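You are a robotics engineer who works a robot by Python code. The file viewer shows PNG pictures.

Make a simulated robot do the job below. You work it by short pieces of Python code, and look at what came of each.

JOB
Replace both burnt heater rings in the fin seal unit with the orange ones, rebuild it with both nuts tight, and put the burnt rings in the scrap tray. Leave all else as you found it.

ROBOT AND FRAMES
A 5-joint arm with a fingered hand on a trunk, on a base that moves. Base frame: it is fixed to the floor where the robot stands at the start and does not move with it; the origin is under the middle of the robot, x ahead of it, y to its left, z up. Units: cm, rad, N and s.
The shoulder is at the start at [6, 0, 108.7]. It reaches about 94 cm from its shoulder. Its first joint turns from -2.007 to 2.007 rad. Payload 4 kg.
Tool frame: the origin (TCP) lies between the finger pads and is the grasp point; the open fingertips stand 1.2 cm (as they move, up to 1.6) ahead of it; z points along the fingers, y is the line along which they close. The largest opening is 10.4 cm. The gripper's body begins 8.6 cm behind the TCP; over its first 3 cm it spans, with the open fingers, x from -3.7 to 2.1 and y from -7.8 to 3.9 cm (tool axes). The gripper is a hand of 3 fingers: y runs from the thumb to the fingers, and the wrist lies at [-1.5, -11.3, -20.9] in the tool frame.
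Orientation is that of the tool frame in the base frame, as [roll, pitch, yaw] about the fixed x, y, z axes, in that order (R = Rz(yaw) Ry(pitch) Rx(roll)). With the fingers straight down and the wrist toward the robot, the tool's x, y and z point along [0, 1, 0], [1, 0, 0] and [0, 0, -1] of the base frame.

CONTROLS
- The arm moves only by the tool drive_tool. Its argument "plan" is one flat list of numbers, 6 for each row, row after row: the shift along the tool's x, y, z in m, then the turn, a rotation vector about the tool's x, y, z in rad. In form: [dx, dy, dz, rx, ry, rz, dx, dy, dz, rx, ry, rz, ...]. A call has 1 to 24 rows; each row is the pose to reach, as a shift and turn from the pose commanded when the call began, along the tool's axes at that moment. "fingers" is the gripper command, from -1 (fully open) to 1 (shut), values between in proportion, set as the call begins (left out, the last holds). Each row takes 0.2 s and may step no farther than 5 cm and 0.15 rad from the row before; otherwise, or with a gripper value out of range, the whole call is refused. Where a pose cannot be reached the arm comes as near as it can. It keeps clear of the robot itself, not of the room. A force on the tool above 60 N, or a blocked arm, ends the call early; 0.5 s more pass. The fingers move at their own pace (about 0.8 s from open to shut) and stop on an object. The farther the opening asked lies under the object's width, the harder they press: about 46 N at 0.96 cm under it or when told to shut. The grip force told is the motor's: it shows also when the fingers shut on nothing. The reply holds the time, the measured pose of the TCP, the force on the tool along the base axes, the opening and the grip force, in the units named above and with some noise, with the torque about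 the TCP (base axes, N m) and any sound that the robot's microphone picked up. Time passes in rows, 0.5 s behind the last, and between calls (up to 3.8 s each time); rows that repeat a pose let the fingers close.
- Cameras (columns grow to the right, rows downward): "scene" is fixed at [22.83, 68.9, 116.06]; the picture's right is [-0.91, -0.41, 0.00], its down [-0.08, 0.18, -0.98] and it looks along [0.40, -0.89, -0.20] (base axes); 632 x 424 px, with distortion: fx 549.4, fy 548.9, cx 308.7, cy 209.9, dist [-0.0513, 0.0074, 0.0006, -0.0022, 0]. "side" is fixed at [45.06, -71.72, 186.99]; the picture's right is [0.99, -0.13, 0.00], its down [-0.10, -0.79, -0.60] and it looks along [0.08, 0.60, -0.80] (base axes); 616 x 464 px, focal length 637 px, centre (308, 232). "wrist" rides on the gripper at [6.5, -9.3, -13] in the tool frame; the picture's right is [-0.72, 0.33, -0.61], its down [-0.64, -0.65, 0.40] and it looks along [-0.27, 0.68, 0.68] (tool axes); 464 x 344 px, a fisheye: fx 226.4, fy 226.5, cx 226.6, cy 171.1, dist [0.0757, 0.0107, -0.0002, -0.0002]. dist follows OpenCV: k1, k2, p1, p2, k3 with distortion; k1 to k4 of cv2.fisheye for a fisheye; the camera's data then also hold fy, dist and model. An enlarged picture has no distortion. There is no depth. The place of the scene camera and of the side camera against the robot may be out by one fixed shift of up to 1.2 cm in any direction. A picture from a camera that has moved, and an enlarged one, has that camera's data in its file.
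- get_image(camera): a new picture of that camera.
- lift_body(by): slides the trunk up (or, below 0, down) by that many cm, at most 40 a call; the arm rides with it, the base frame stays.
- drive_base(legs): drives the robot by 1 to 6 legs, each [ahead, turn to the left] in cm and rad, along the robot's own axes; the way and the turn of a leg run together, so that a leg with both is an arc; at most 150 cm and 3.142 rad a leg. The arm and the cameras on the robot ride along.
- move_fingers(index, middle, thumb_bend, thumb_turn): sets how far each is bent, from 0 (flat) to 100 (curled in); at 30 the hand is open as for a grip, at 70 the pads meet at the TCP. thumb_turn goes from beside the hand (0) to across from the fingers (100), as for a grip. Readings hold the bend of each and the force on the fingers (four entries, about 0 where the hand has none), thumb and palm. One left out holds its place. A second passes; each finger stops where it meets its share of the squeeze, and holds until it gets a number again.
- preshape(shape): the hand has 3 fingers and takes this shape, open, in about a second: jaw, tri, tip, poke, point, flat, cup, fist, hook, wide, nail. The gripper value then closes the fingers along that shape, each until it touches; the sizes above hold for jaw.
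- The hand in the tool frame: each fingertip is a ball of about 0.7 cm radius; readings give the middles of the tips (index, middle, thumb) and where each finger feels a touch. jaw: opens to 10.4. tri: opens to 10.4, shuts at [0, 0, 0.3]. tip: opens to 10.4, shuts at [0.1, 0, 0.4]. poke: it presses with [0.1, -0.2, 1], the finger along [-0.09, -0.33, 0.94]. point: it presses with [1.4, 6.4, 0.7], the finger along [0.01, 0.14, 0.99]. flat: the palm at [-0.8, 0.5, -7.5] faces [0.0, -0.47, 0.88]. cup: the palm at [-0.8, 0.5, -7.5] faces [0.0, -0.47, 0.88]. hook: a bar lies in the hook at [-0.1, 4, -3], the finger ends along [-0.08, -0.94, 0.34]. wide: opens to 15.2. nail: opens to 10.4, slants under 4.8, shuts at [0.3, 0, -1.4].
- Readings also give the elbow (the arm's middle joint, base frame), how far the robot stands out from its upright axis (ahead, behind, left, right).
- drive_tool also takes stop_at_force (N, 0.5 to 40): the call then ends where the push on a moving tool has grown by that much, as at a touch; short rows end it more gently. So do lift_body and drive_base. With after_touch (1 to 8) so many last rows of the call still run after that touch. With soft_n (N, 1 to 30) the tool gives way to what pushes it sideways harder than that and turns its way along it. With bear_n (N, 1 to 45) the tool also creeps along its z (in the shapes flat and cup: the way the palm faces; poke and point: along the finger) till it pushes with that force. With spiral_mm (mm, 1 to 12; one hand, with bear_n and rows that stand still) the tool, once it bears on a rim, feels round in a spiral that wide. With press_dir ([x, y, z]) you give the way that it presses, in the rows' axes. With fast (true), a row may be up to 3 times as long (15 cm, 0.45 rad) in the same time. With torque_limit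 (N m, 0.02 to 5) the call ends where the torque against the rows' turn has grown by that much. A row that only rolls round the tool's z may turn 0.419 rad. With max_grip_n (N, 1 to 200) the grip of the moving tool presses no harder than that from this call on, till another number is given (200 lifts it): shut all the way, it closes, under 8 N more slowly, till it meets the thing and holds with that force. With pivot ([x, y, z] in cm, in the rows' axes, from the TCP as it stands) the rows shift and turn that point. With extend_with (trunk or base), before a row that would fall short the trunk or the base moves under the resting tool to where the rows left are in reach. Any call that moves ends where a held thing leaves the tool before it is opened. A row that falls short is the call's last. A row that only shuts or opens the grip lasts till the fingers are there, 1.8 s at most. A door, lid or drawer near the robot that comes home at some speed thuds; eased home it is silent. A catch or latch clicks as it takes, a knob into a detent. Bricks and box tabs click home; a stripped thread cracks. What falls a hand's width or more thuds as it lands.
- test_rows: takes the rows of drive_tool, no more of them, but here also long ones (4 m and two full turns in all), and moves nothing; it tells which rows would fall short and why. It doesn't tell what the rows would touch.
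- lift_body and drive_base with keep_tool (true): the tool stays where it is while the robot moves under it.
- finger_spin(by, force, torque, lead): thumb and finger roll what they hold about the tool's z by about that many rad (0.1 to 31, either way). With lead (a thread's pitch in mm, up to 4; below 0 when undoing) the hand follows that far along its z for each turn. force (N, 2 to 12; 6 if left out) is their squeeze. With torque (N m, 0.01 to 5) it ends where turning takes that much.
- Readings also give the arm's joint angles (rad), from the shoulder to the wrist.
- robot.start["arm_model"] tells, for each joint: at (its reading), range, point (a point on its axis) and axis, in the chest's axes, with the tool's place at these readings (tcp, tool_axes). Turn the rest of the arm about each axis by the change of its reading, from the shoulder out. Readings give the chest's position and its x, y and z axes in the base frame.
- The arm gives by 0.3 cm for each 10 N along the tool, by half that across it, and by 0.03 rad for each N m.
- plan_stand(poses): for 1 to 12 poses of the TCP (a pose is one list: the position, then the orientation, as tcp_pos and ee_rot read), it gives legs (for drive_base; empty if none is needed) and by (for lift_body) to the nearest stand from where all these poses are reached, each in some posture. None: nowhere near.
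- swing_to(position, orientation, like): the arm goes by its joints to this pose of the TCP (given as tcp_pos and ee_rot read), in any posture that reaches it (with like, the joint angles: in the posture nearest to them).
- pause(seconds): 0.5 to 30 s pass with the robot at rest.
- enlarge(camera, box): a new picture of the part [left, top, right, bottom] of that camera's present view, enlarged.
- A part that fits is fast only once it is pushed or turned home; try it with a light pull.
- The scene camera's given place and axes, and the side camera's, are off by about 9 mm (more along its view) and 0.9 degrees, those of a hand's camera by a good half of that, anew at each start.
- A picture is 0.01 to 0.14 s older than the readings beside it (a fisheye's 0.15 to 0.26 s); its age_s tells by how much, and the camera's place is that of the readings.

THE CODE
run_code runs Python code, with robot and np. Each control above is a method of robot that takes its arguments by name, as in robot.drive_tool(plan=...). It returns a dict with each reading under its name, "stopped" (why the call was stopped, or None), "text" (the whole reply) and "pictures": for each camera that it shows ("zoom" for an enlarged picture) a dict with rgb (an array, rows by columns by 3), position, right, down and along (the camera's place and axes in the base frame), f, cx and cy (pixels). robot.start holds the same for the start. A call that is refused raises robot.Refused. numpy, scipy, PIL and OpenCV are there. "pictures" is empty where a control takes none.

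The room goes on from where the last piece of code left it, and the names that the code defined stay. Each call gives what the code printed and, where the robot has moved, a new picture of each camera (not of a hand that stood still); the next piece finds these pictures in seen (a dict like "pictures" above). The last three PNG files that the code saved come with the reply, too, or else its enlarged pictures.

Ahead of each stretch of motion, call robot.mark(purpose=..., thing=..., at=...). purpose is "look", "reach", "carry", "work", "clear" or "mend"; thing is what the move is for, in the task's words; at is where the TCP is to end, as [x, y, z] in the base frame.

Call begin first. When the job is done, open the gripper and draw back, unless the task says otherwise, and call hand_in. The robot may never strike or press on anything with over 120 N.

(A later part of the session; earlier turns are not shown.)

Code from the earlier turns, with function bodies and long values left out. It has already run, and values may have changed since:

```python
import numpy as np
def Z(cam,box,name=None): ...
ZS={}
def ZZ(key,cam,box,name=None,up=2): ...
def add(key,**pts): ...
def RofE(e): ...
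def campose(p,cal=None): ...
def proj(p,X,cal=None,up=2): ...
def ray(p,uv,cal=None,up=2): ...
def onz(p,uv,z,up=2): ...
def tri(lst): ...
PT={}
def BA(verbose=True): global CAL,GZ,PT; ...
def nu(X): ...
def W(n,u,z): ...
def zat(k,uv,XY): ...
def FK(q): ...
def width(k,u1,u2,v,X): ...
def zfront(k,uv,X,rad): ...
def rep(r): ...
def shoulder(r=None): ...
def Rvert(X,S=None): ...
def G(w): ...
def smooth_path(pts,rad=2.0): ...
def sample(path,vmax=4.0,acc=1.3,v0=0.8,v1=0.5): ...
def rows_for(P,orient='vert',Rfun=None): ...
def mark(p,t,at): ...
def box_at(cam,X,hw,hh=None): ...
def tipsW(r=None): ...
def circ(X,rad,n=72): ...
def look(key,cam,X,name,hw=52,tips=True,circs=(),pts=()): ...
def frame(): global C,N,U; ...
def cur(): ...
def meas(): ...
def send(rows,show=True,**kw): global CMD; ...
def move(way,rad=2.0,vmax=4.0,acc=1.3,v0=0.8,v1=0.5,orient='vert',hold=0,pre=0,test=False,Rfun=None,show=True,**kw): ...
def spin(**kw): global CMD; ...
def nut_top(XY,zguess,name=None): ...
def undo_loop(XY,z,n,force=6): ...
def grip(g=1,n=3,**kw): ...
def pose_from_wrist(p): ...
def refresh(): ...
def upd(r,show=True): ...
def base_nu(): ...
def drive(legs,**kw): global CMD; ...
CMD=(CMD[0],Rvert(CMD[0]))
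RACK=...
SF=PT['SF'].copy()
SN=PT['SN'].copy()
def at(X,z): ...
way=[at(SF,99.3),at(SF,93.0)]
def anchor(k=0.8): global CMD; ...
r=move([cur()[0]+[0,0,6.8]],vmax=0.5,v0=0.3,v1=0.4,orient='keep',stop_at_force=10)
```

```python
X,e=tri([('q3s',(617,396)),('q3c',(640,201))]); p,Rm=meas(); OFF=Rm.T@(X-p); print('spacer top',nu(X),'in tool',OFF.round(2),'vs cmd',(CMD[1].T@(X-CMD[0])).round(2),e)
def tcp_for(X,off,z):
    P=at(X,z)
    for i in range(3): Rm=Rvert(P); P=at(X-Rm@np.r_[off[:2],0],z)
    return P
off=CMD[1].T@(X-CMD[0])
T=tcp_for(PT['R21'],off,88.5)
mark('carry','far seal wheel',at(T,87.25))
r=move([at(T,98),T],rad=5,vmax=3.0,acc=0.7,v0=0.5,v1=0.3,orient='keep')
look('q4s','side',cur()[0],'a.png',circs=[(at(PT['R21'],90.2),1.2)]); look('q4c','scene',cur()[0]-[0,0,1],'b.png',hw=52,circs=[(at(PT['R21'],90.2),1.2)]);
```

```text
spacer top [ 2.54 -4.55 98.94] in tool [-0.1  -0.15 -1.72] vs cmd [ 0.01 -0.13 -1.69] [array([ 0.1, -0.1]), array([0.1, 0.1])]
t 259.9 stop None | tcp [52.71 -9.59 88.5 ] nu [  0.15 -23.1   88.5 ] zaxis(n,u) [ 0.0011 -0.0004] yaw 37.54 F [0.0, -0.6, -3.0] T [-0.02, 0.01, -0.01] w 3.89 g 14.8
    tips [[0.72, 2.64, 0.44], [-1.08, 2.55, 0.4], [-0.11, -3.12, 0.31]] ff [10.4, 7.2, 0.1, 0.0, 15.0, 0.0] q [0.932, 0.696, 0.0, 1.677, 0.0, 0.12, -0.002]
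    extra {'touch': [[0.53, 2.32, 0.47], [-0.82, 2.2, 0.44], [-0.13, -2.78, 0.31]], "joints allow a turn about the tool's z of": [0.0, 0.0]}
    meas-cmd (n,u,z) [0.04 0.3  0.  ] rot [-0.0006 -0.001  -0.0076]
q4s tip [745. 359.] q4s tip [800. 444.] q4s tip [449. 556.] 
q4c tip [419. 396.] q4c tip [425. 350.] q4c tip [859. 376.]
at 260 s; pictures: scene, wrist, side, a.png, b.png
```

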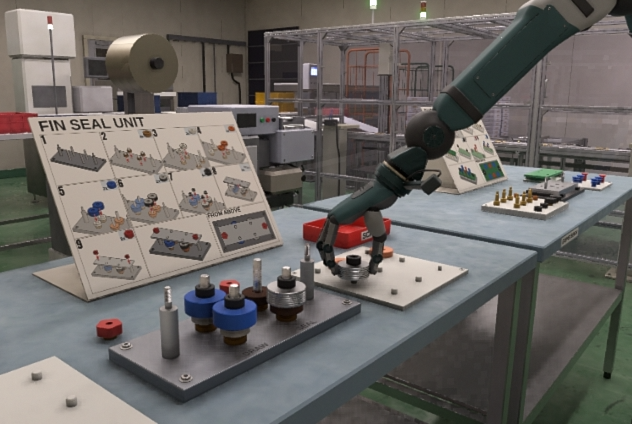

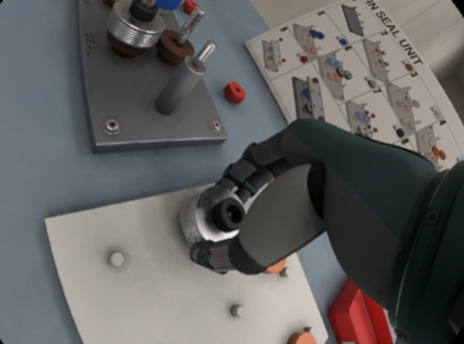

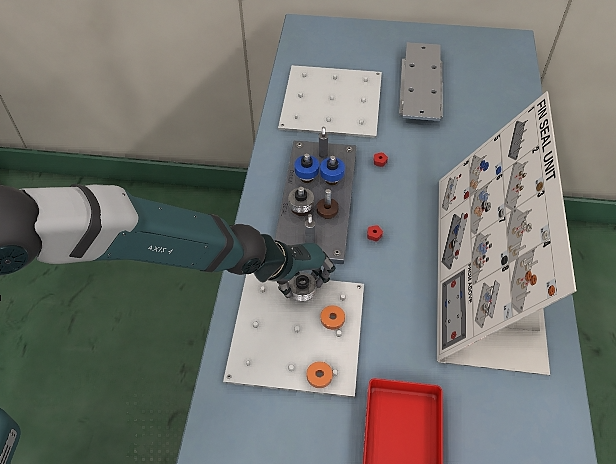

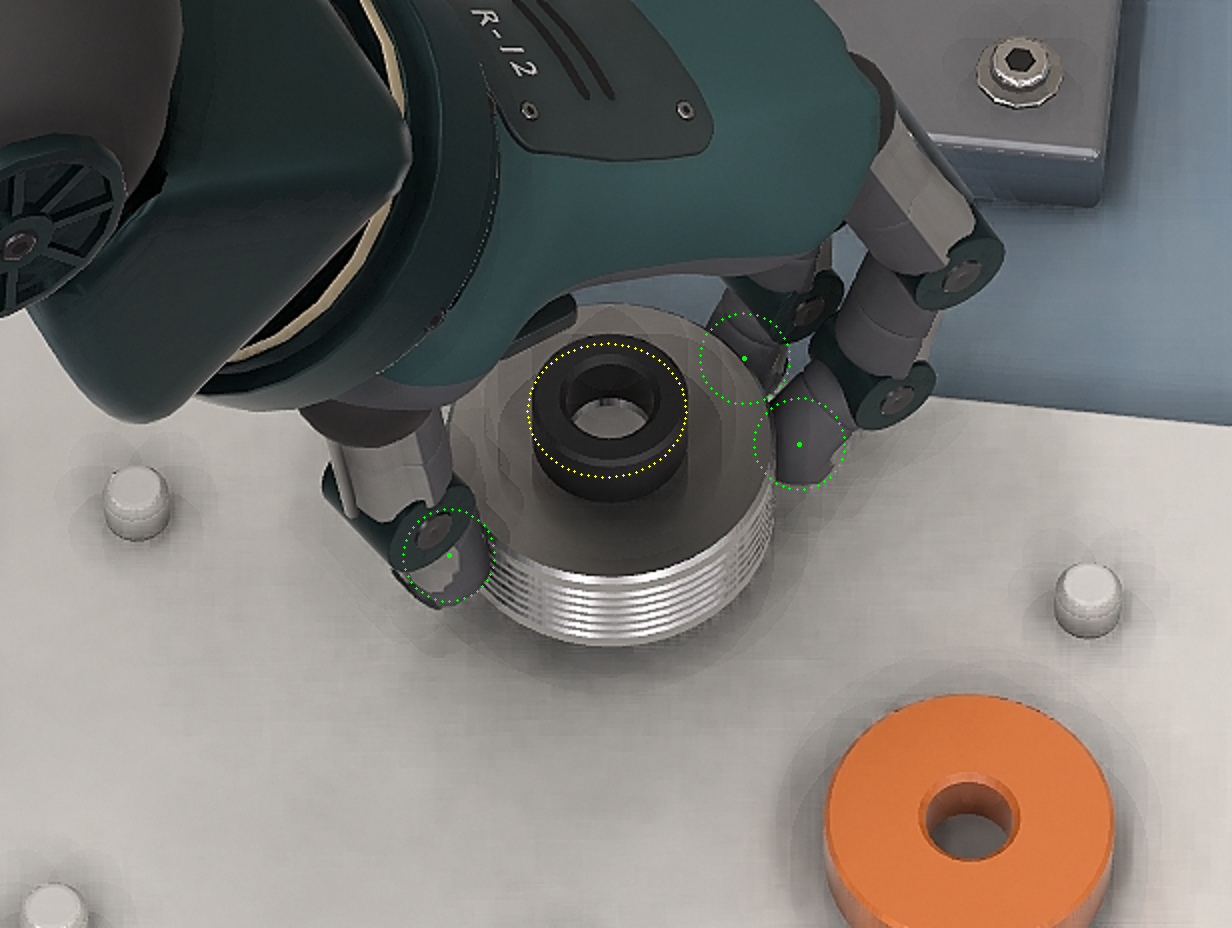

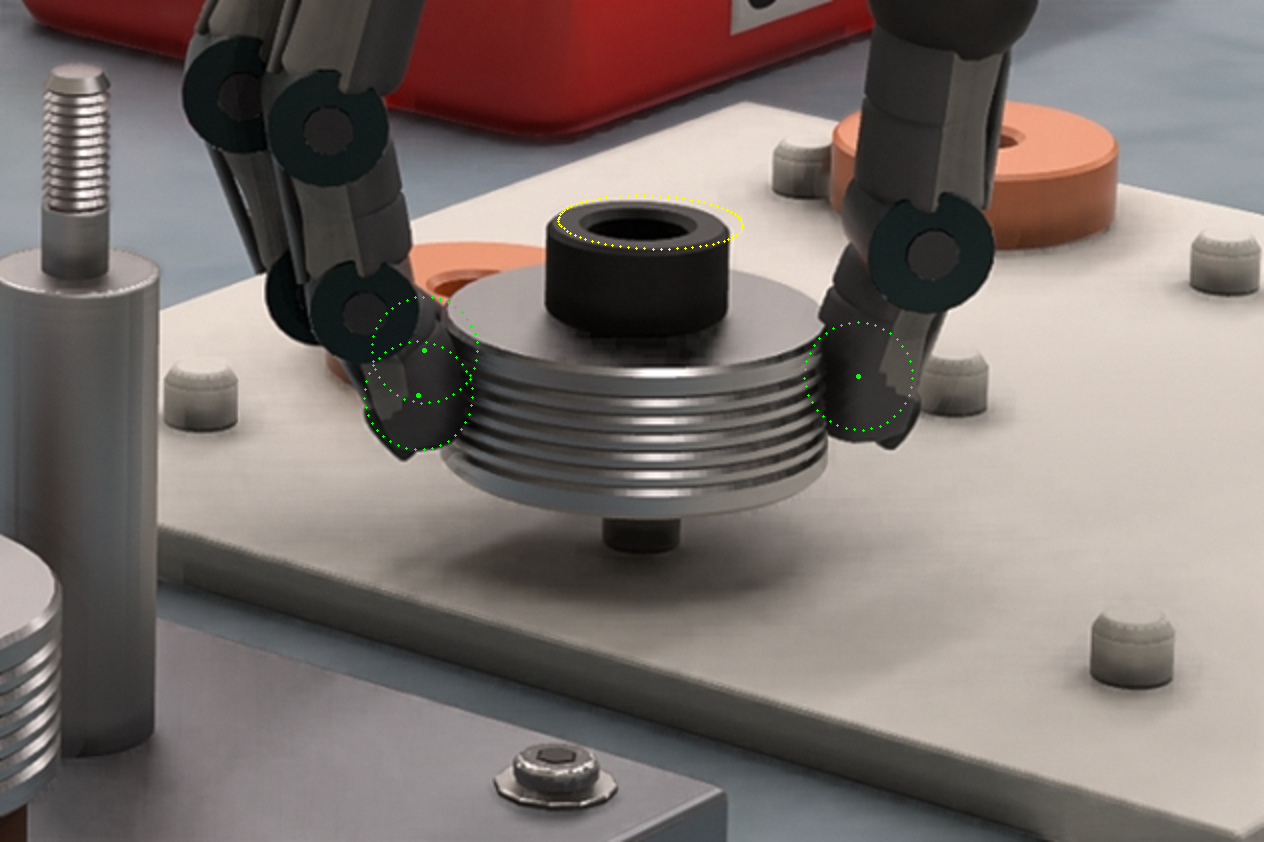

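```python
X,e=tri([('q4s',(610,400)),('q4c',(638,224))]); print(nu(X),nu(PT['R21']),e)
d=at(PT['R21']-X,0)
r=move([cur()[0]+d-[0,0,0.25],cur()[0]+d-[0,0,1.7]],rad=0.1,vmax=0.25,v0=0.25,v1=0.2,orient='keep',stop_at_force=5)
look('q5s','side',cur()[0],'a.png',circs=[(at(PT['R21'],88.97),1.2)]); look('q5c','scene',cur()[0],'b.png',hw=52,circs=[(at(PT['R21'],88.97),1.2)]);
```

```text
[  0.03 -23.27  90.21] [ -0.01 -23.47  86.57] [array([ 1.2, -0.6]), array([1.5, 0.4])]
t 262.1 stop stopped in row 8: the force on the tool changed by as much as was asked; the commanded pose now lies on the row's line, as far along as the tool got | tcp [52.7  -9.83 87.33] nu [  0.2  -23.33  87.33] zaxis(n,u) [ 0.0029 -0.0028] yaw 37.37 F [-1.1, 0.1, -1.8] T [0.04, -0.03, -0.02] w 3.89 g 15.5
    tips [[0.6, 2.58, 0.37], [-1.08, 2.55, 0.42], [0.14, -3.16, 0.39]] ff [10.9, 6.9, 0.1, 0.0, 14.8, 0.1] q [0.935, 0.714, 0.0, 1.688, 0.0, 0.091, -0.005]
    extra {'touch': [[0.52, 2.3, 0.43], [-0.81, 2.27, 0.37], [-0.03, -2.74, 0.34]], "joints allow a turn about the tool's z of": [0.0, 0.0], 'stopped in row 8': "the force on the tool changed by as much as was asked; the commanded pose now lies on the row's line, as far along as the tool got"}
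q5s tip [735. 377.] q5s tip [788. 457.] q5s tip [432. 558.] 
q5c tip [429. 456.] q5c tip [431. 418.] q5c tip [866. 457.]
at 262 s; pictures: scene, wrist, side, a.png, b.png
```

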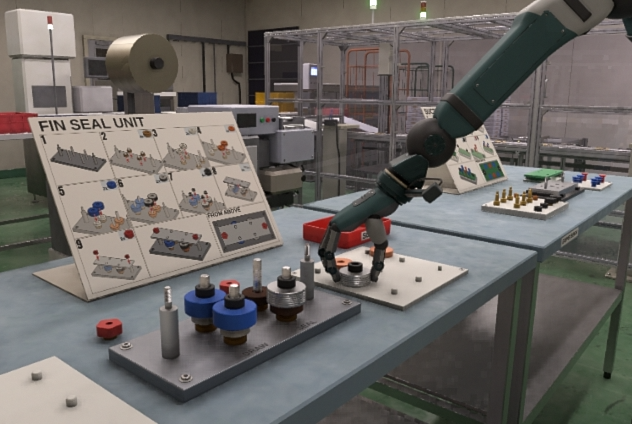

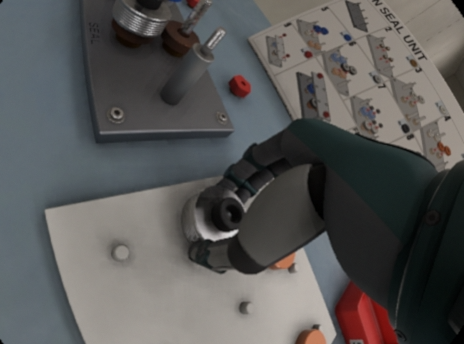

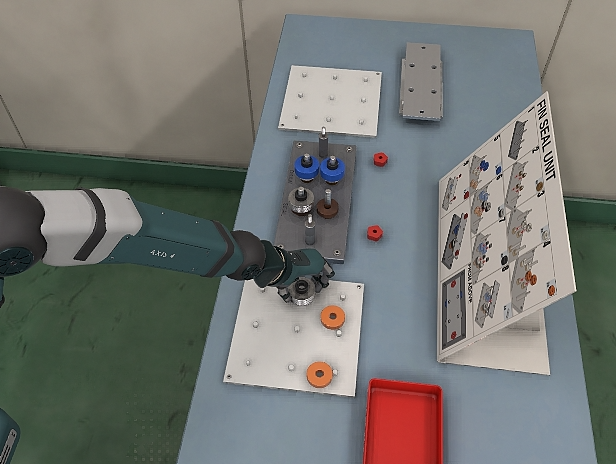

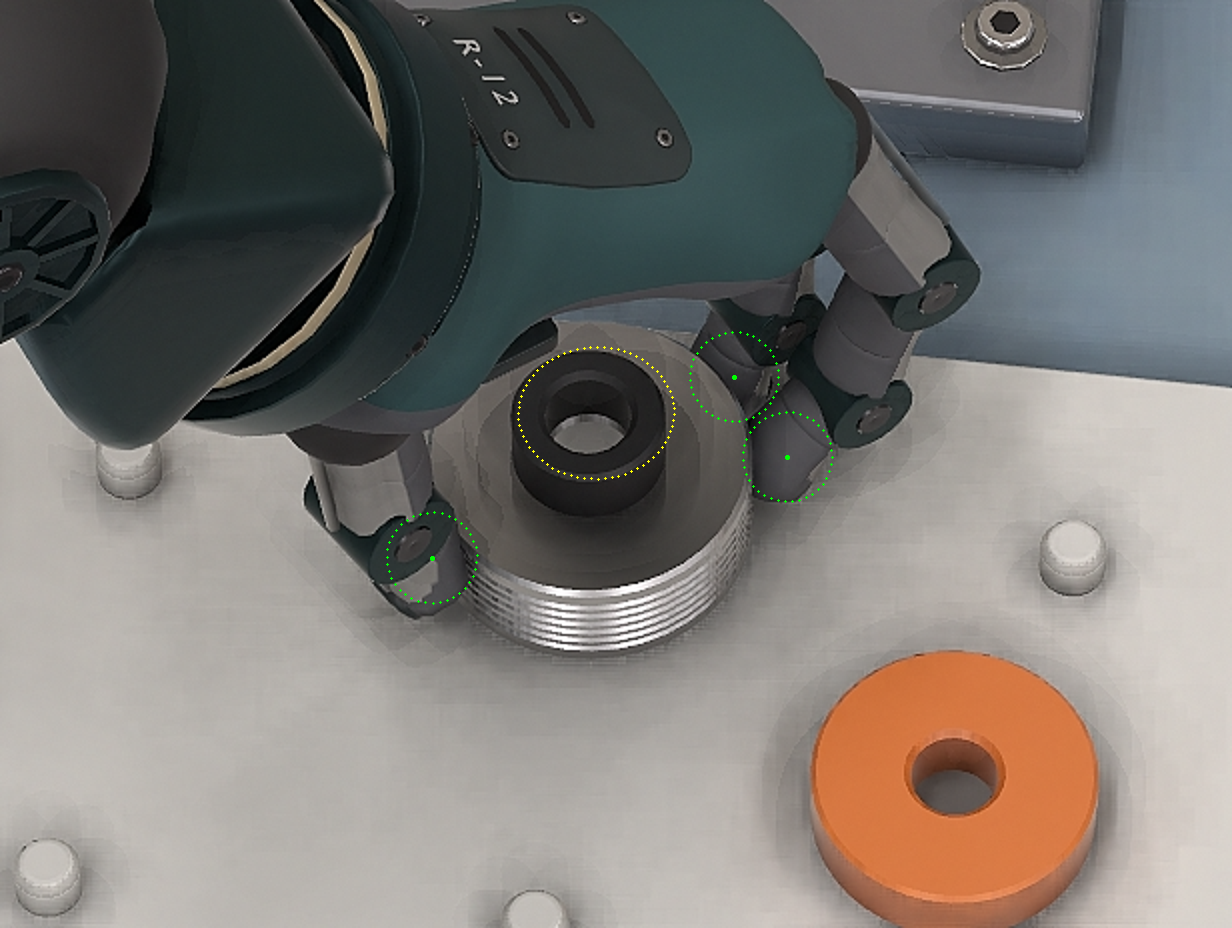

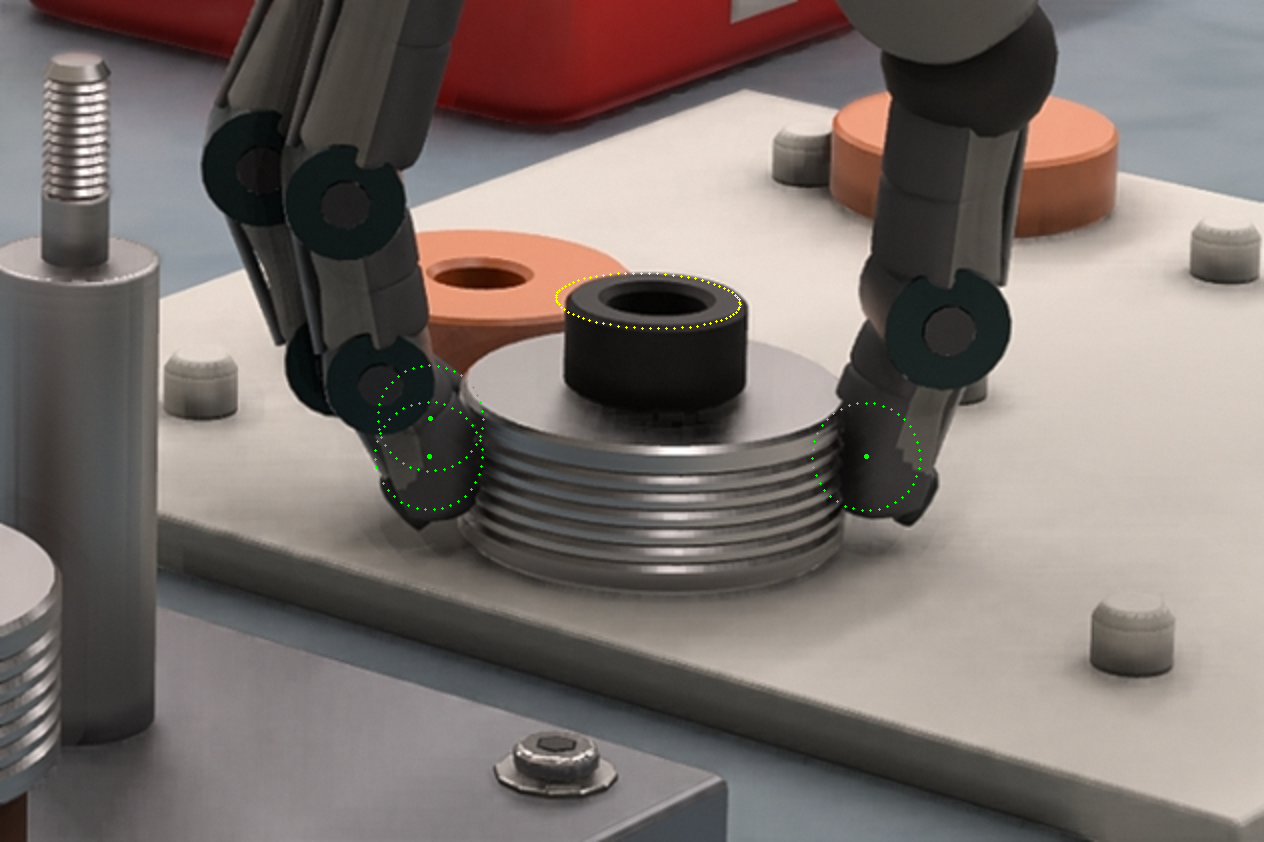

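```python
mark('clear','far seal wheel',cur()[0]+[0,0,10])
r=grip(G(6.3),1)
mark('reach','near seal wheel',at(SN,90.45))
r=move([at(cur()[0],98.3),at(SN,98.3),at(SN,92.3)],rad=4,v1=0.4)
anchor(0.5)
r=move([at(SN,91.7),at(SN,90.45)],rad=0.3,vmax=0.5,v0=0.5,v1=0.3,stop_at_force=4)
if not r['stopped']:
    r=grip(1,2,max_grip_n=15)
look('q6s','side',at(SN,91),'a.png'); look('q6c','scene',at(SN,91),'b.png',hw=56);
```

```text
t 263.8 stop None | tcp [ 52.61 -10.05  87.23] nu [  0.17 -23.57  87.23] zaxis(n,u) [ 0.0029 -0.0028] yaw 37.37 F [0.2, 0.1, 0.2] T [-0.01, 0.02, 0.03] w 6.44 g 0.1
    tips [[0.54, 3.9, 0.42], [-1.15, 3.91, 0.42], [0.0, -4.04, 0.26]] ff [0.0, 0.1, 0.0, 0.0, 0.0, 0.0] q [0.937, 0.714, 0.0, 1.691, 0.0, 0.089, -0.007]
    extra {'mean force': [0.0, 0.1, -0.35], "joints allow a turn about the tool's z of": [0.0, 0.0]}
    meas-cmd (n,u,z) [-0.03 -0.24 -0.1 ] rot [0. 0. 0.]
t 266.4 stop None | tcp [55.12  8.91 92.23] nu [-2.38 -4.61 92.23] zaxis(n,u) [0.0017 0.002 ] yaw 49.92 F [-0.1, -0.6, 0.9] T [-0.01, -0.01, 0.05] w 6.42 g 0.1
    tips [[0.54, 3.9, 0.42], [-1.15, 3.91, 0.42], [-0.02, -3.9, 0.23]] ff [0.1, 0.0, 0.0, 0.0, 0.0, 0.0] q [0.714, 0.944, 0.0, 1.091, 0.0, 0.457, 0.0]
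    extra {"joints allow a turn about the tool's z of": [0.0, 0.0]}
    meas-cmd (n,u,z) [ 0.28 -0.16 -0.07] rot [-0.0026 -0.      0.0039]
t 267.6 stop None | tcp [54.84  8.96 90.51] nu [-2.66 -4.64 90.51] zaxis(n,u) [0.0009 0.0026] yaw 50.03 F [1.2, 0.3, 0.2] T [0.01, 0.01, -0.02] w 6.42 g 0.0
    tips [[0.54, 3.9, 0.42], [-1.15, 3.91, 0.42], [-0.02, -3.9, 0.23]] ff [0.0, 0.0, 0.0, 0.1, 0.1, 0.0] q [0.71, 0.969, 0.0, 1.096, 0.0, 0.428, 0.003]
    extra {"joints allow a turn about the tool's z of": [0.0, 0.0]}
    meas-cmd (n,u,z) [-0.   -0.18  0.06] rot [-0.0026  0.001   0.0017]
t 269.1 stop None | tcp [54.84  8.98 90.48] nu [-2.66 -4.62 90.48] zaxis(n,u) [0.0009 0.0026] yaw 50.03 F [0.8, 1.3, -0.1] T [0.01, 0.03, 0.01] w 4.29 g 15.0
    tips [[0.55, 2.82, 0.43], [-1.09, 2.67, 0.41], [0.01, -2.85, 0.34]] ff [8.5, 5.5, 0.0, 0.0, 13.3, 0.0] q [0.71, 0.969, 0.0, 1.096, 0.0, 0.428, 0.003]
    extra {'mean force': [-0.03, 0.05, -0.03], 'touch': [[0.38, 2.57, 0.37], [-1.03, 2.37, 0.44], [-0.02, -2.47, 0.3]], "joints allow a turn about the tool's z of": [0.0, 0.0]}
    meas-cmd (n,u,z) [-0.01 -0.17  0.03] rot [-0.0026  0.001   0.0017]
q6s tip [718. 402.] q6s tip [778. 460.] q6s tip [490. 596.] 
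q6c tip [407. 521.] q6c tip [405. 469.] q6c tip [888. 472.]
at 269 s; pictures: scene, wrist, side, a.png, b.png
```

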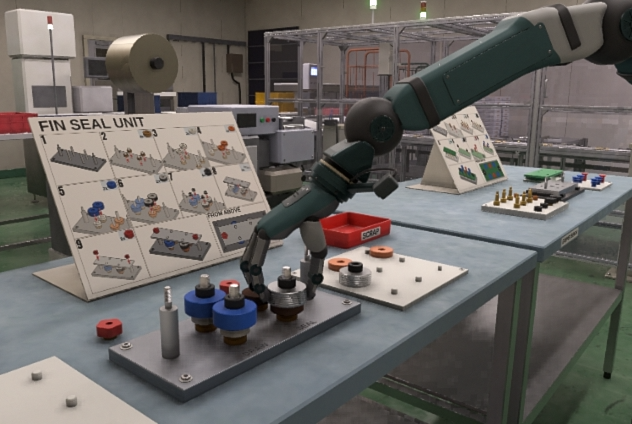

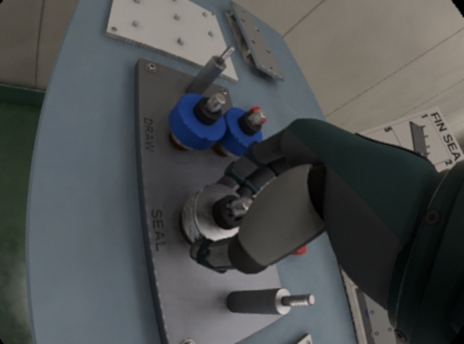

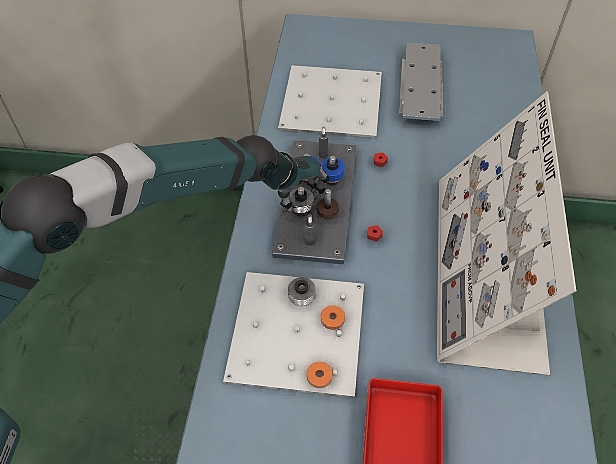

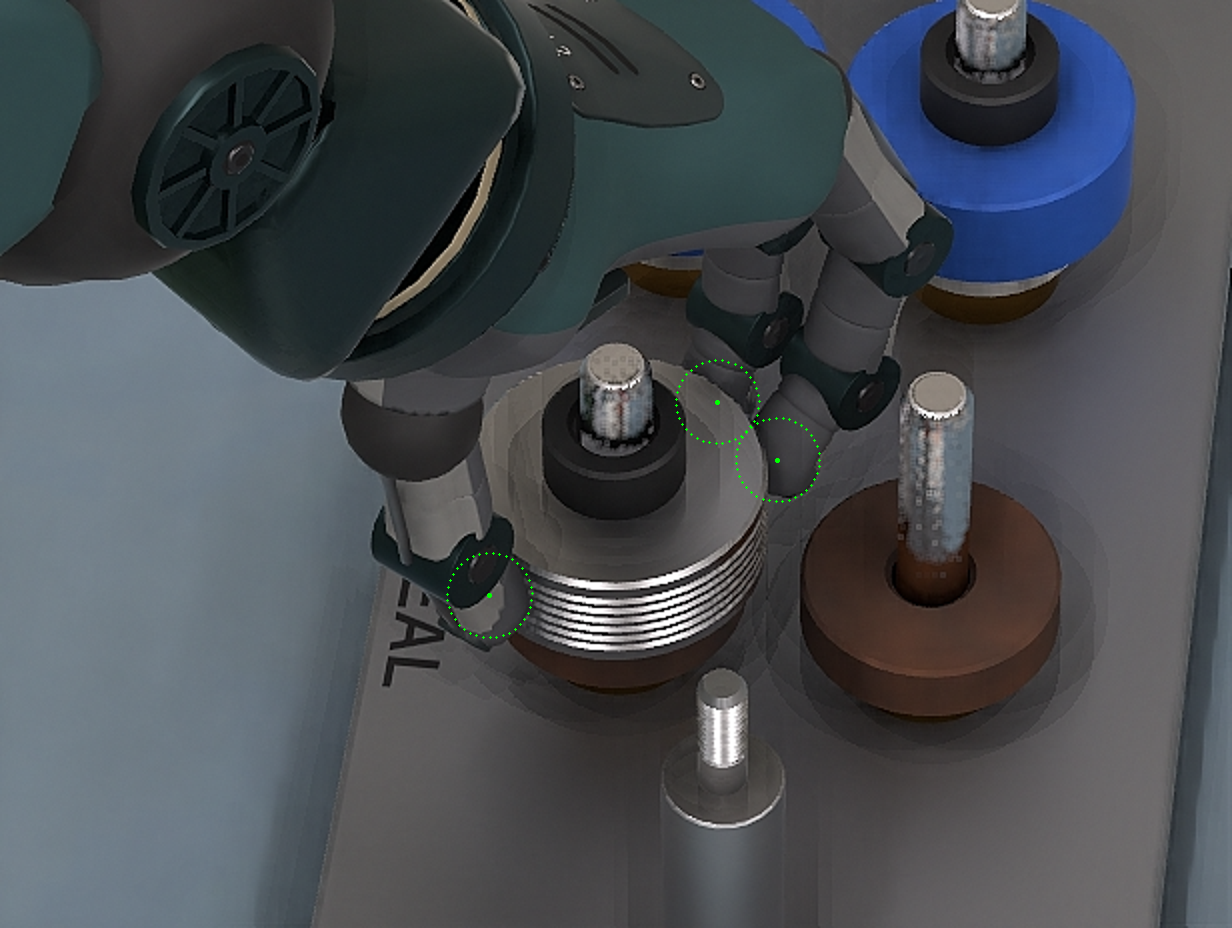

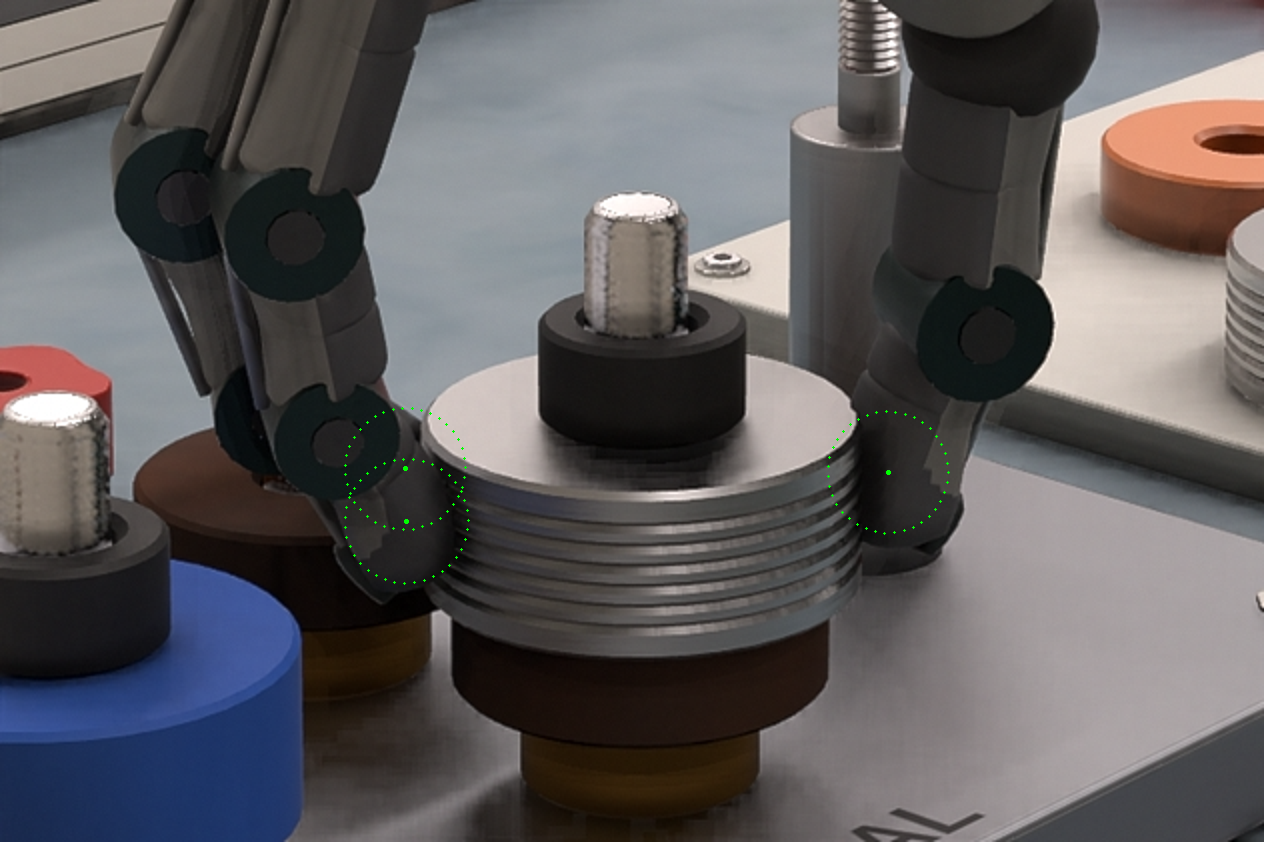

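```python
off=CMD[1].T@(at(SN,CMD[0][2])-CMD[0]); T=tcp_for(PT['R20'],off,88.5)
mark('carry','near seal wheel',at(T,87.25))
r=move([cur()[0]+[0,0,6.6]],vmax=0.5,v0=0.3,v1=0.5,orient='keep',stop_at_force=10)
if not r['stopped'] and r['grasp_force']>10 and r['gripper_width']>3.3:
    r=move([at(T,98),T],rad=5,vmax=3.0,acc=0.7,v0=0.5,v1=0.3,orient='keep')
look('q4s','side',cur()[0],'a.png',circs=[(at(PT['R20'],90.2),1.2)]); look('q4c','scene',cur()[0]-[0,0,1],'b.png',hw=52,circs=[(at(PT['R20'],90.2),1.2)]);
```

```text
t 272.4 stop None | tcp [54.85  9.03 97.06] nu [-2.67 -4.57 97.06] zaxis(n,u) [0.0009 0.0026] yaw 49.92 F [0.3, 0.6, -2.8] T [0.0, -0.02, -0.01] w 4.05 g 15.0
    tips [[0.57, 2.69, 0.39], [-1.09, 2.67, 0.41], [0.01, -2.98, 0.32]] ff [9.0, 6.5, 0.0, 0.0, 14.4, 0.0] q [0.71, 0.887, 0.0, 1.052, 0.0, 0.553, 0.003]
    extra {'touch': [[0.43, 2.39, 0.39], [-1.04, 2.31, 0.44], [-0.06, -2.53, 0.31]], "joints allow a turn about the tool's z of": [0.0, 0.0]}
    meas-cmd (n,u,z) [-0.01 -0.11  0.01] rot [-0.0026  0.001   0.0037]
t 275.4 stop None | tcp [45.08 -7.87 88.29] nu [ -7.67 -23.44  88.29] zaxis(n,u) [0.0001 0.0054] yaw 41.32 F [-0.4, 0.4, -3.5] T [0.02, 0.05, -0.04] w 3.98 g 14.9
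    tips [[0.6, 2.54, 0.4], [-1.09, 2.67, 0.41], [-0.1, -2.92, 0.29]] ff [8.1, 6.6, 0.1, 0.1, 14.0, 0.0] q [0.855, 0.569, 0.0, 1.925, 0.0, -0.002, 0.007]
    extra {'touch': [[0.45, 2.17, 0.44], [-1.15, 2.31, 0.37], [-0.12, -2.48, 0.38]], "joints allow a turn about the tool's z of": [0.0, 0.0]}
    meas-cmd (n,u,z) [-0.2   0.04 -0.21] rot [-0.0036  0.004   0.005 ]
q4s tip [722. 377.] q4s tip [787. 448.] q4s tip [448. 573.] 
q4c tip [443. 408.] q4c tip [413. 364.] q4c tip [866. 383.]
at 275 s; pictures: scene, wrist, side, a.png, b.png
```

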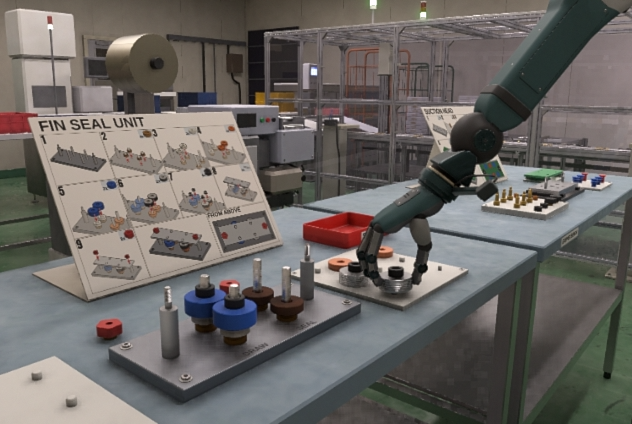

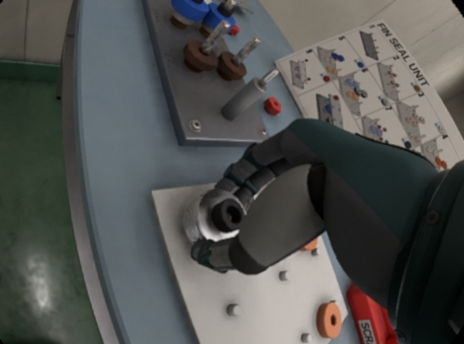

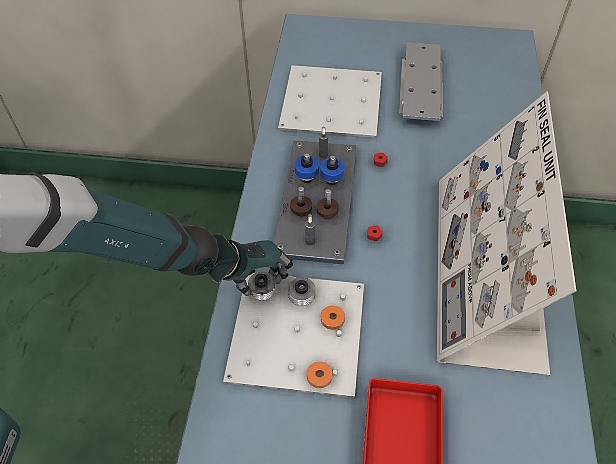

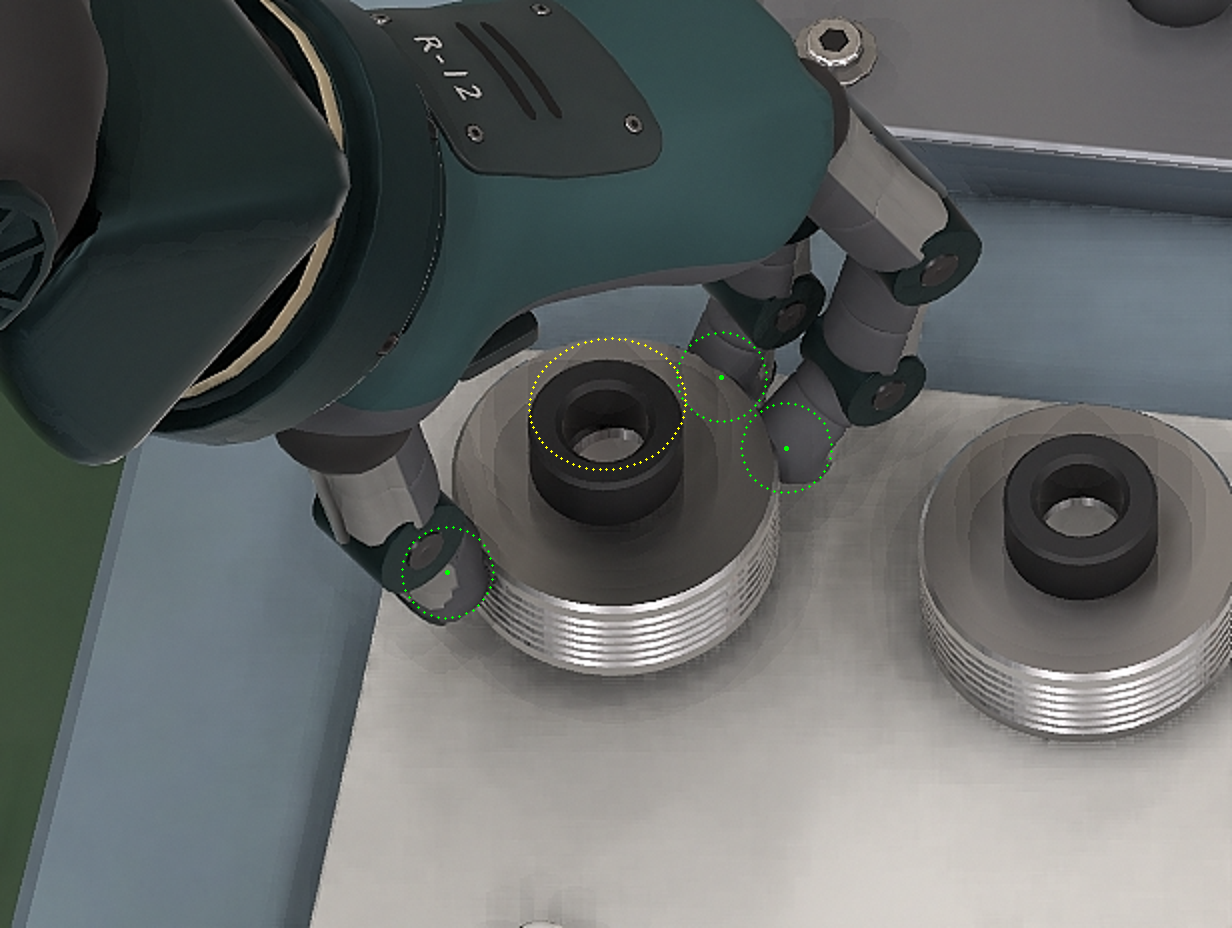

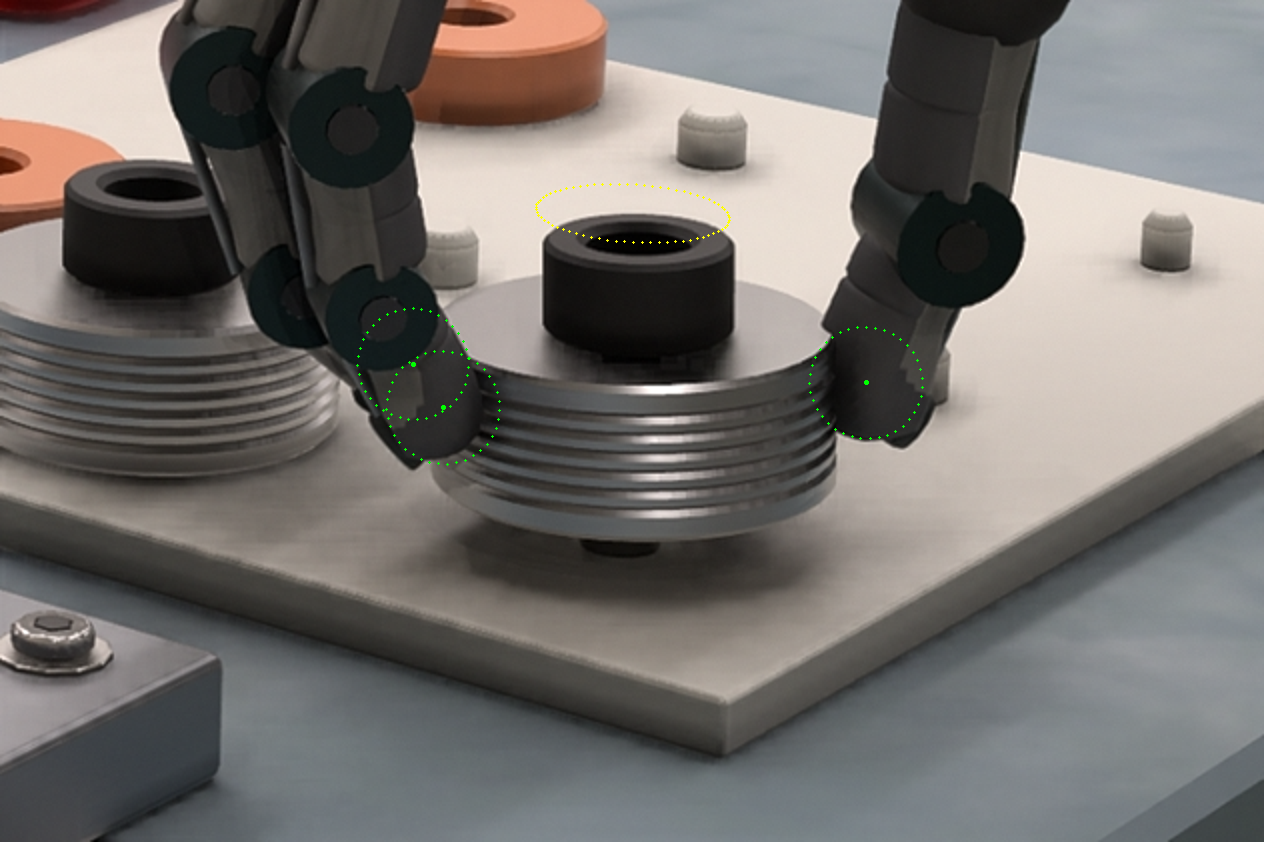

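```python
X,e=tri([('q4s',(606,421)),('q4c',(639,242))]); print('spacer',nu(X),nu(PT['R20']),e)
X2,e=tri([('q4s',(616,474)),('q4c',(637,330))]); print('wheel top',nu(X2),e)
d=at(PT['R20']-X2,0)
r=move([cur()[0]+d-[0,0,0.1],cur()[0]+d-[0,0,1.4]],rad=0.1,vmax=0.25,v0=0.2,v1=0.2,orient='keep',stop_at_force=5)
look('q5s','side',cur()[0],'a.png',circs=[(at(PT['R20'],88.97),1.2)]); look('q5c','scene',cur()[0],'b.png',hw=52,circs=[(at(PT['R20'],88.97),1.2)]);
```

```text
spacer [ -7.52 -23.55  89.82] [ -7.46 -23.48  86.57] [array([-0.7,  0.3]), array([-0.9, -0.2])]
wheel top [ -7.42 -23.73  88.59] [array([-1.5,  0.6]), array([-2. , -0.4])]
t 277.4 stop stopped in row 7: the force on the tool changed by as much as was asked; the commanded pose now lies on the row's line, as far along as the tool got | tcp [45.13 -7.67 87.48] nu [ -7.67 -23.23  87.48] zaxis(n,u) [-0.0006  0.0061] yaw 41.50 F [-1.1, -0.6, -1.3] T [0.03, -0.08, 0.0] w 4.0 g 15.1
    tips [[0.6, 2.54, 0.4], [-1.09, 2.67, 0.41], [0.02, -3.01, 0.36]] ff [8.5, 6.1, 0.1, 0.0, 14.5, 0.0] q [0.852, 0.588, 0.0, 1.923, 0.0, -0.019, 0.009]
    extra {'touch': [[0.53, 2.16, 0.3], [-1.18, 2.33, 0.41], [-0.12, -2.51, 0.34]], "joints allow a turn about the tool's z of": [0.0, 0.0], 'stopped in row 7': "the force on the tool changed by as much as was asked; the commanded pose now lies on the row's line, as far along as the tool got"}
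q5s tip [739. 376.] q5s tip [804. 447.] q5s tip [456. 572.] 
q5c tip [433. 462.] q5c tip [402. 417.] q5c tip [864. 444.]
at 277 s; pictures: scene, wrist, side, a.png, b.png
```

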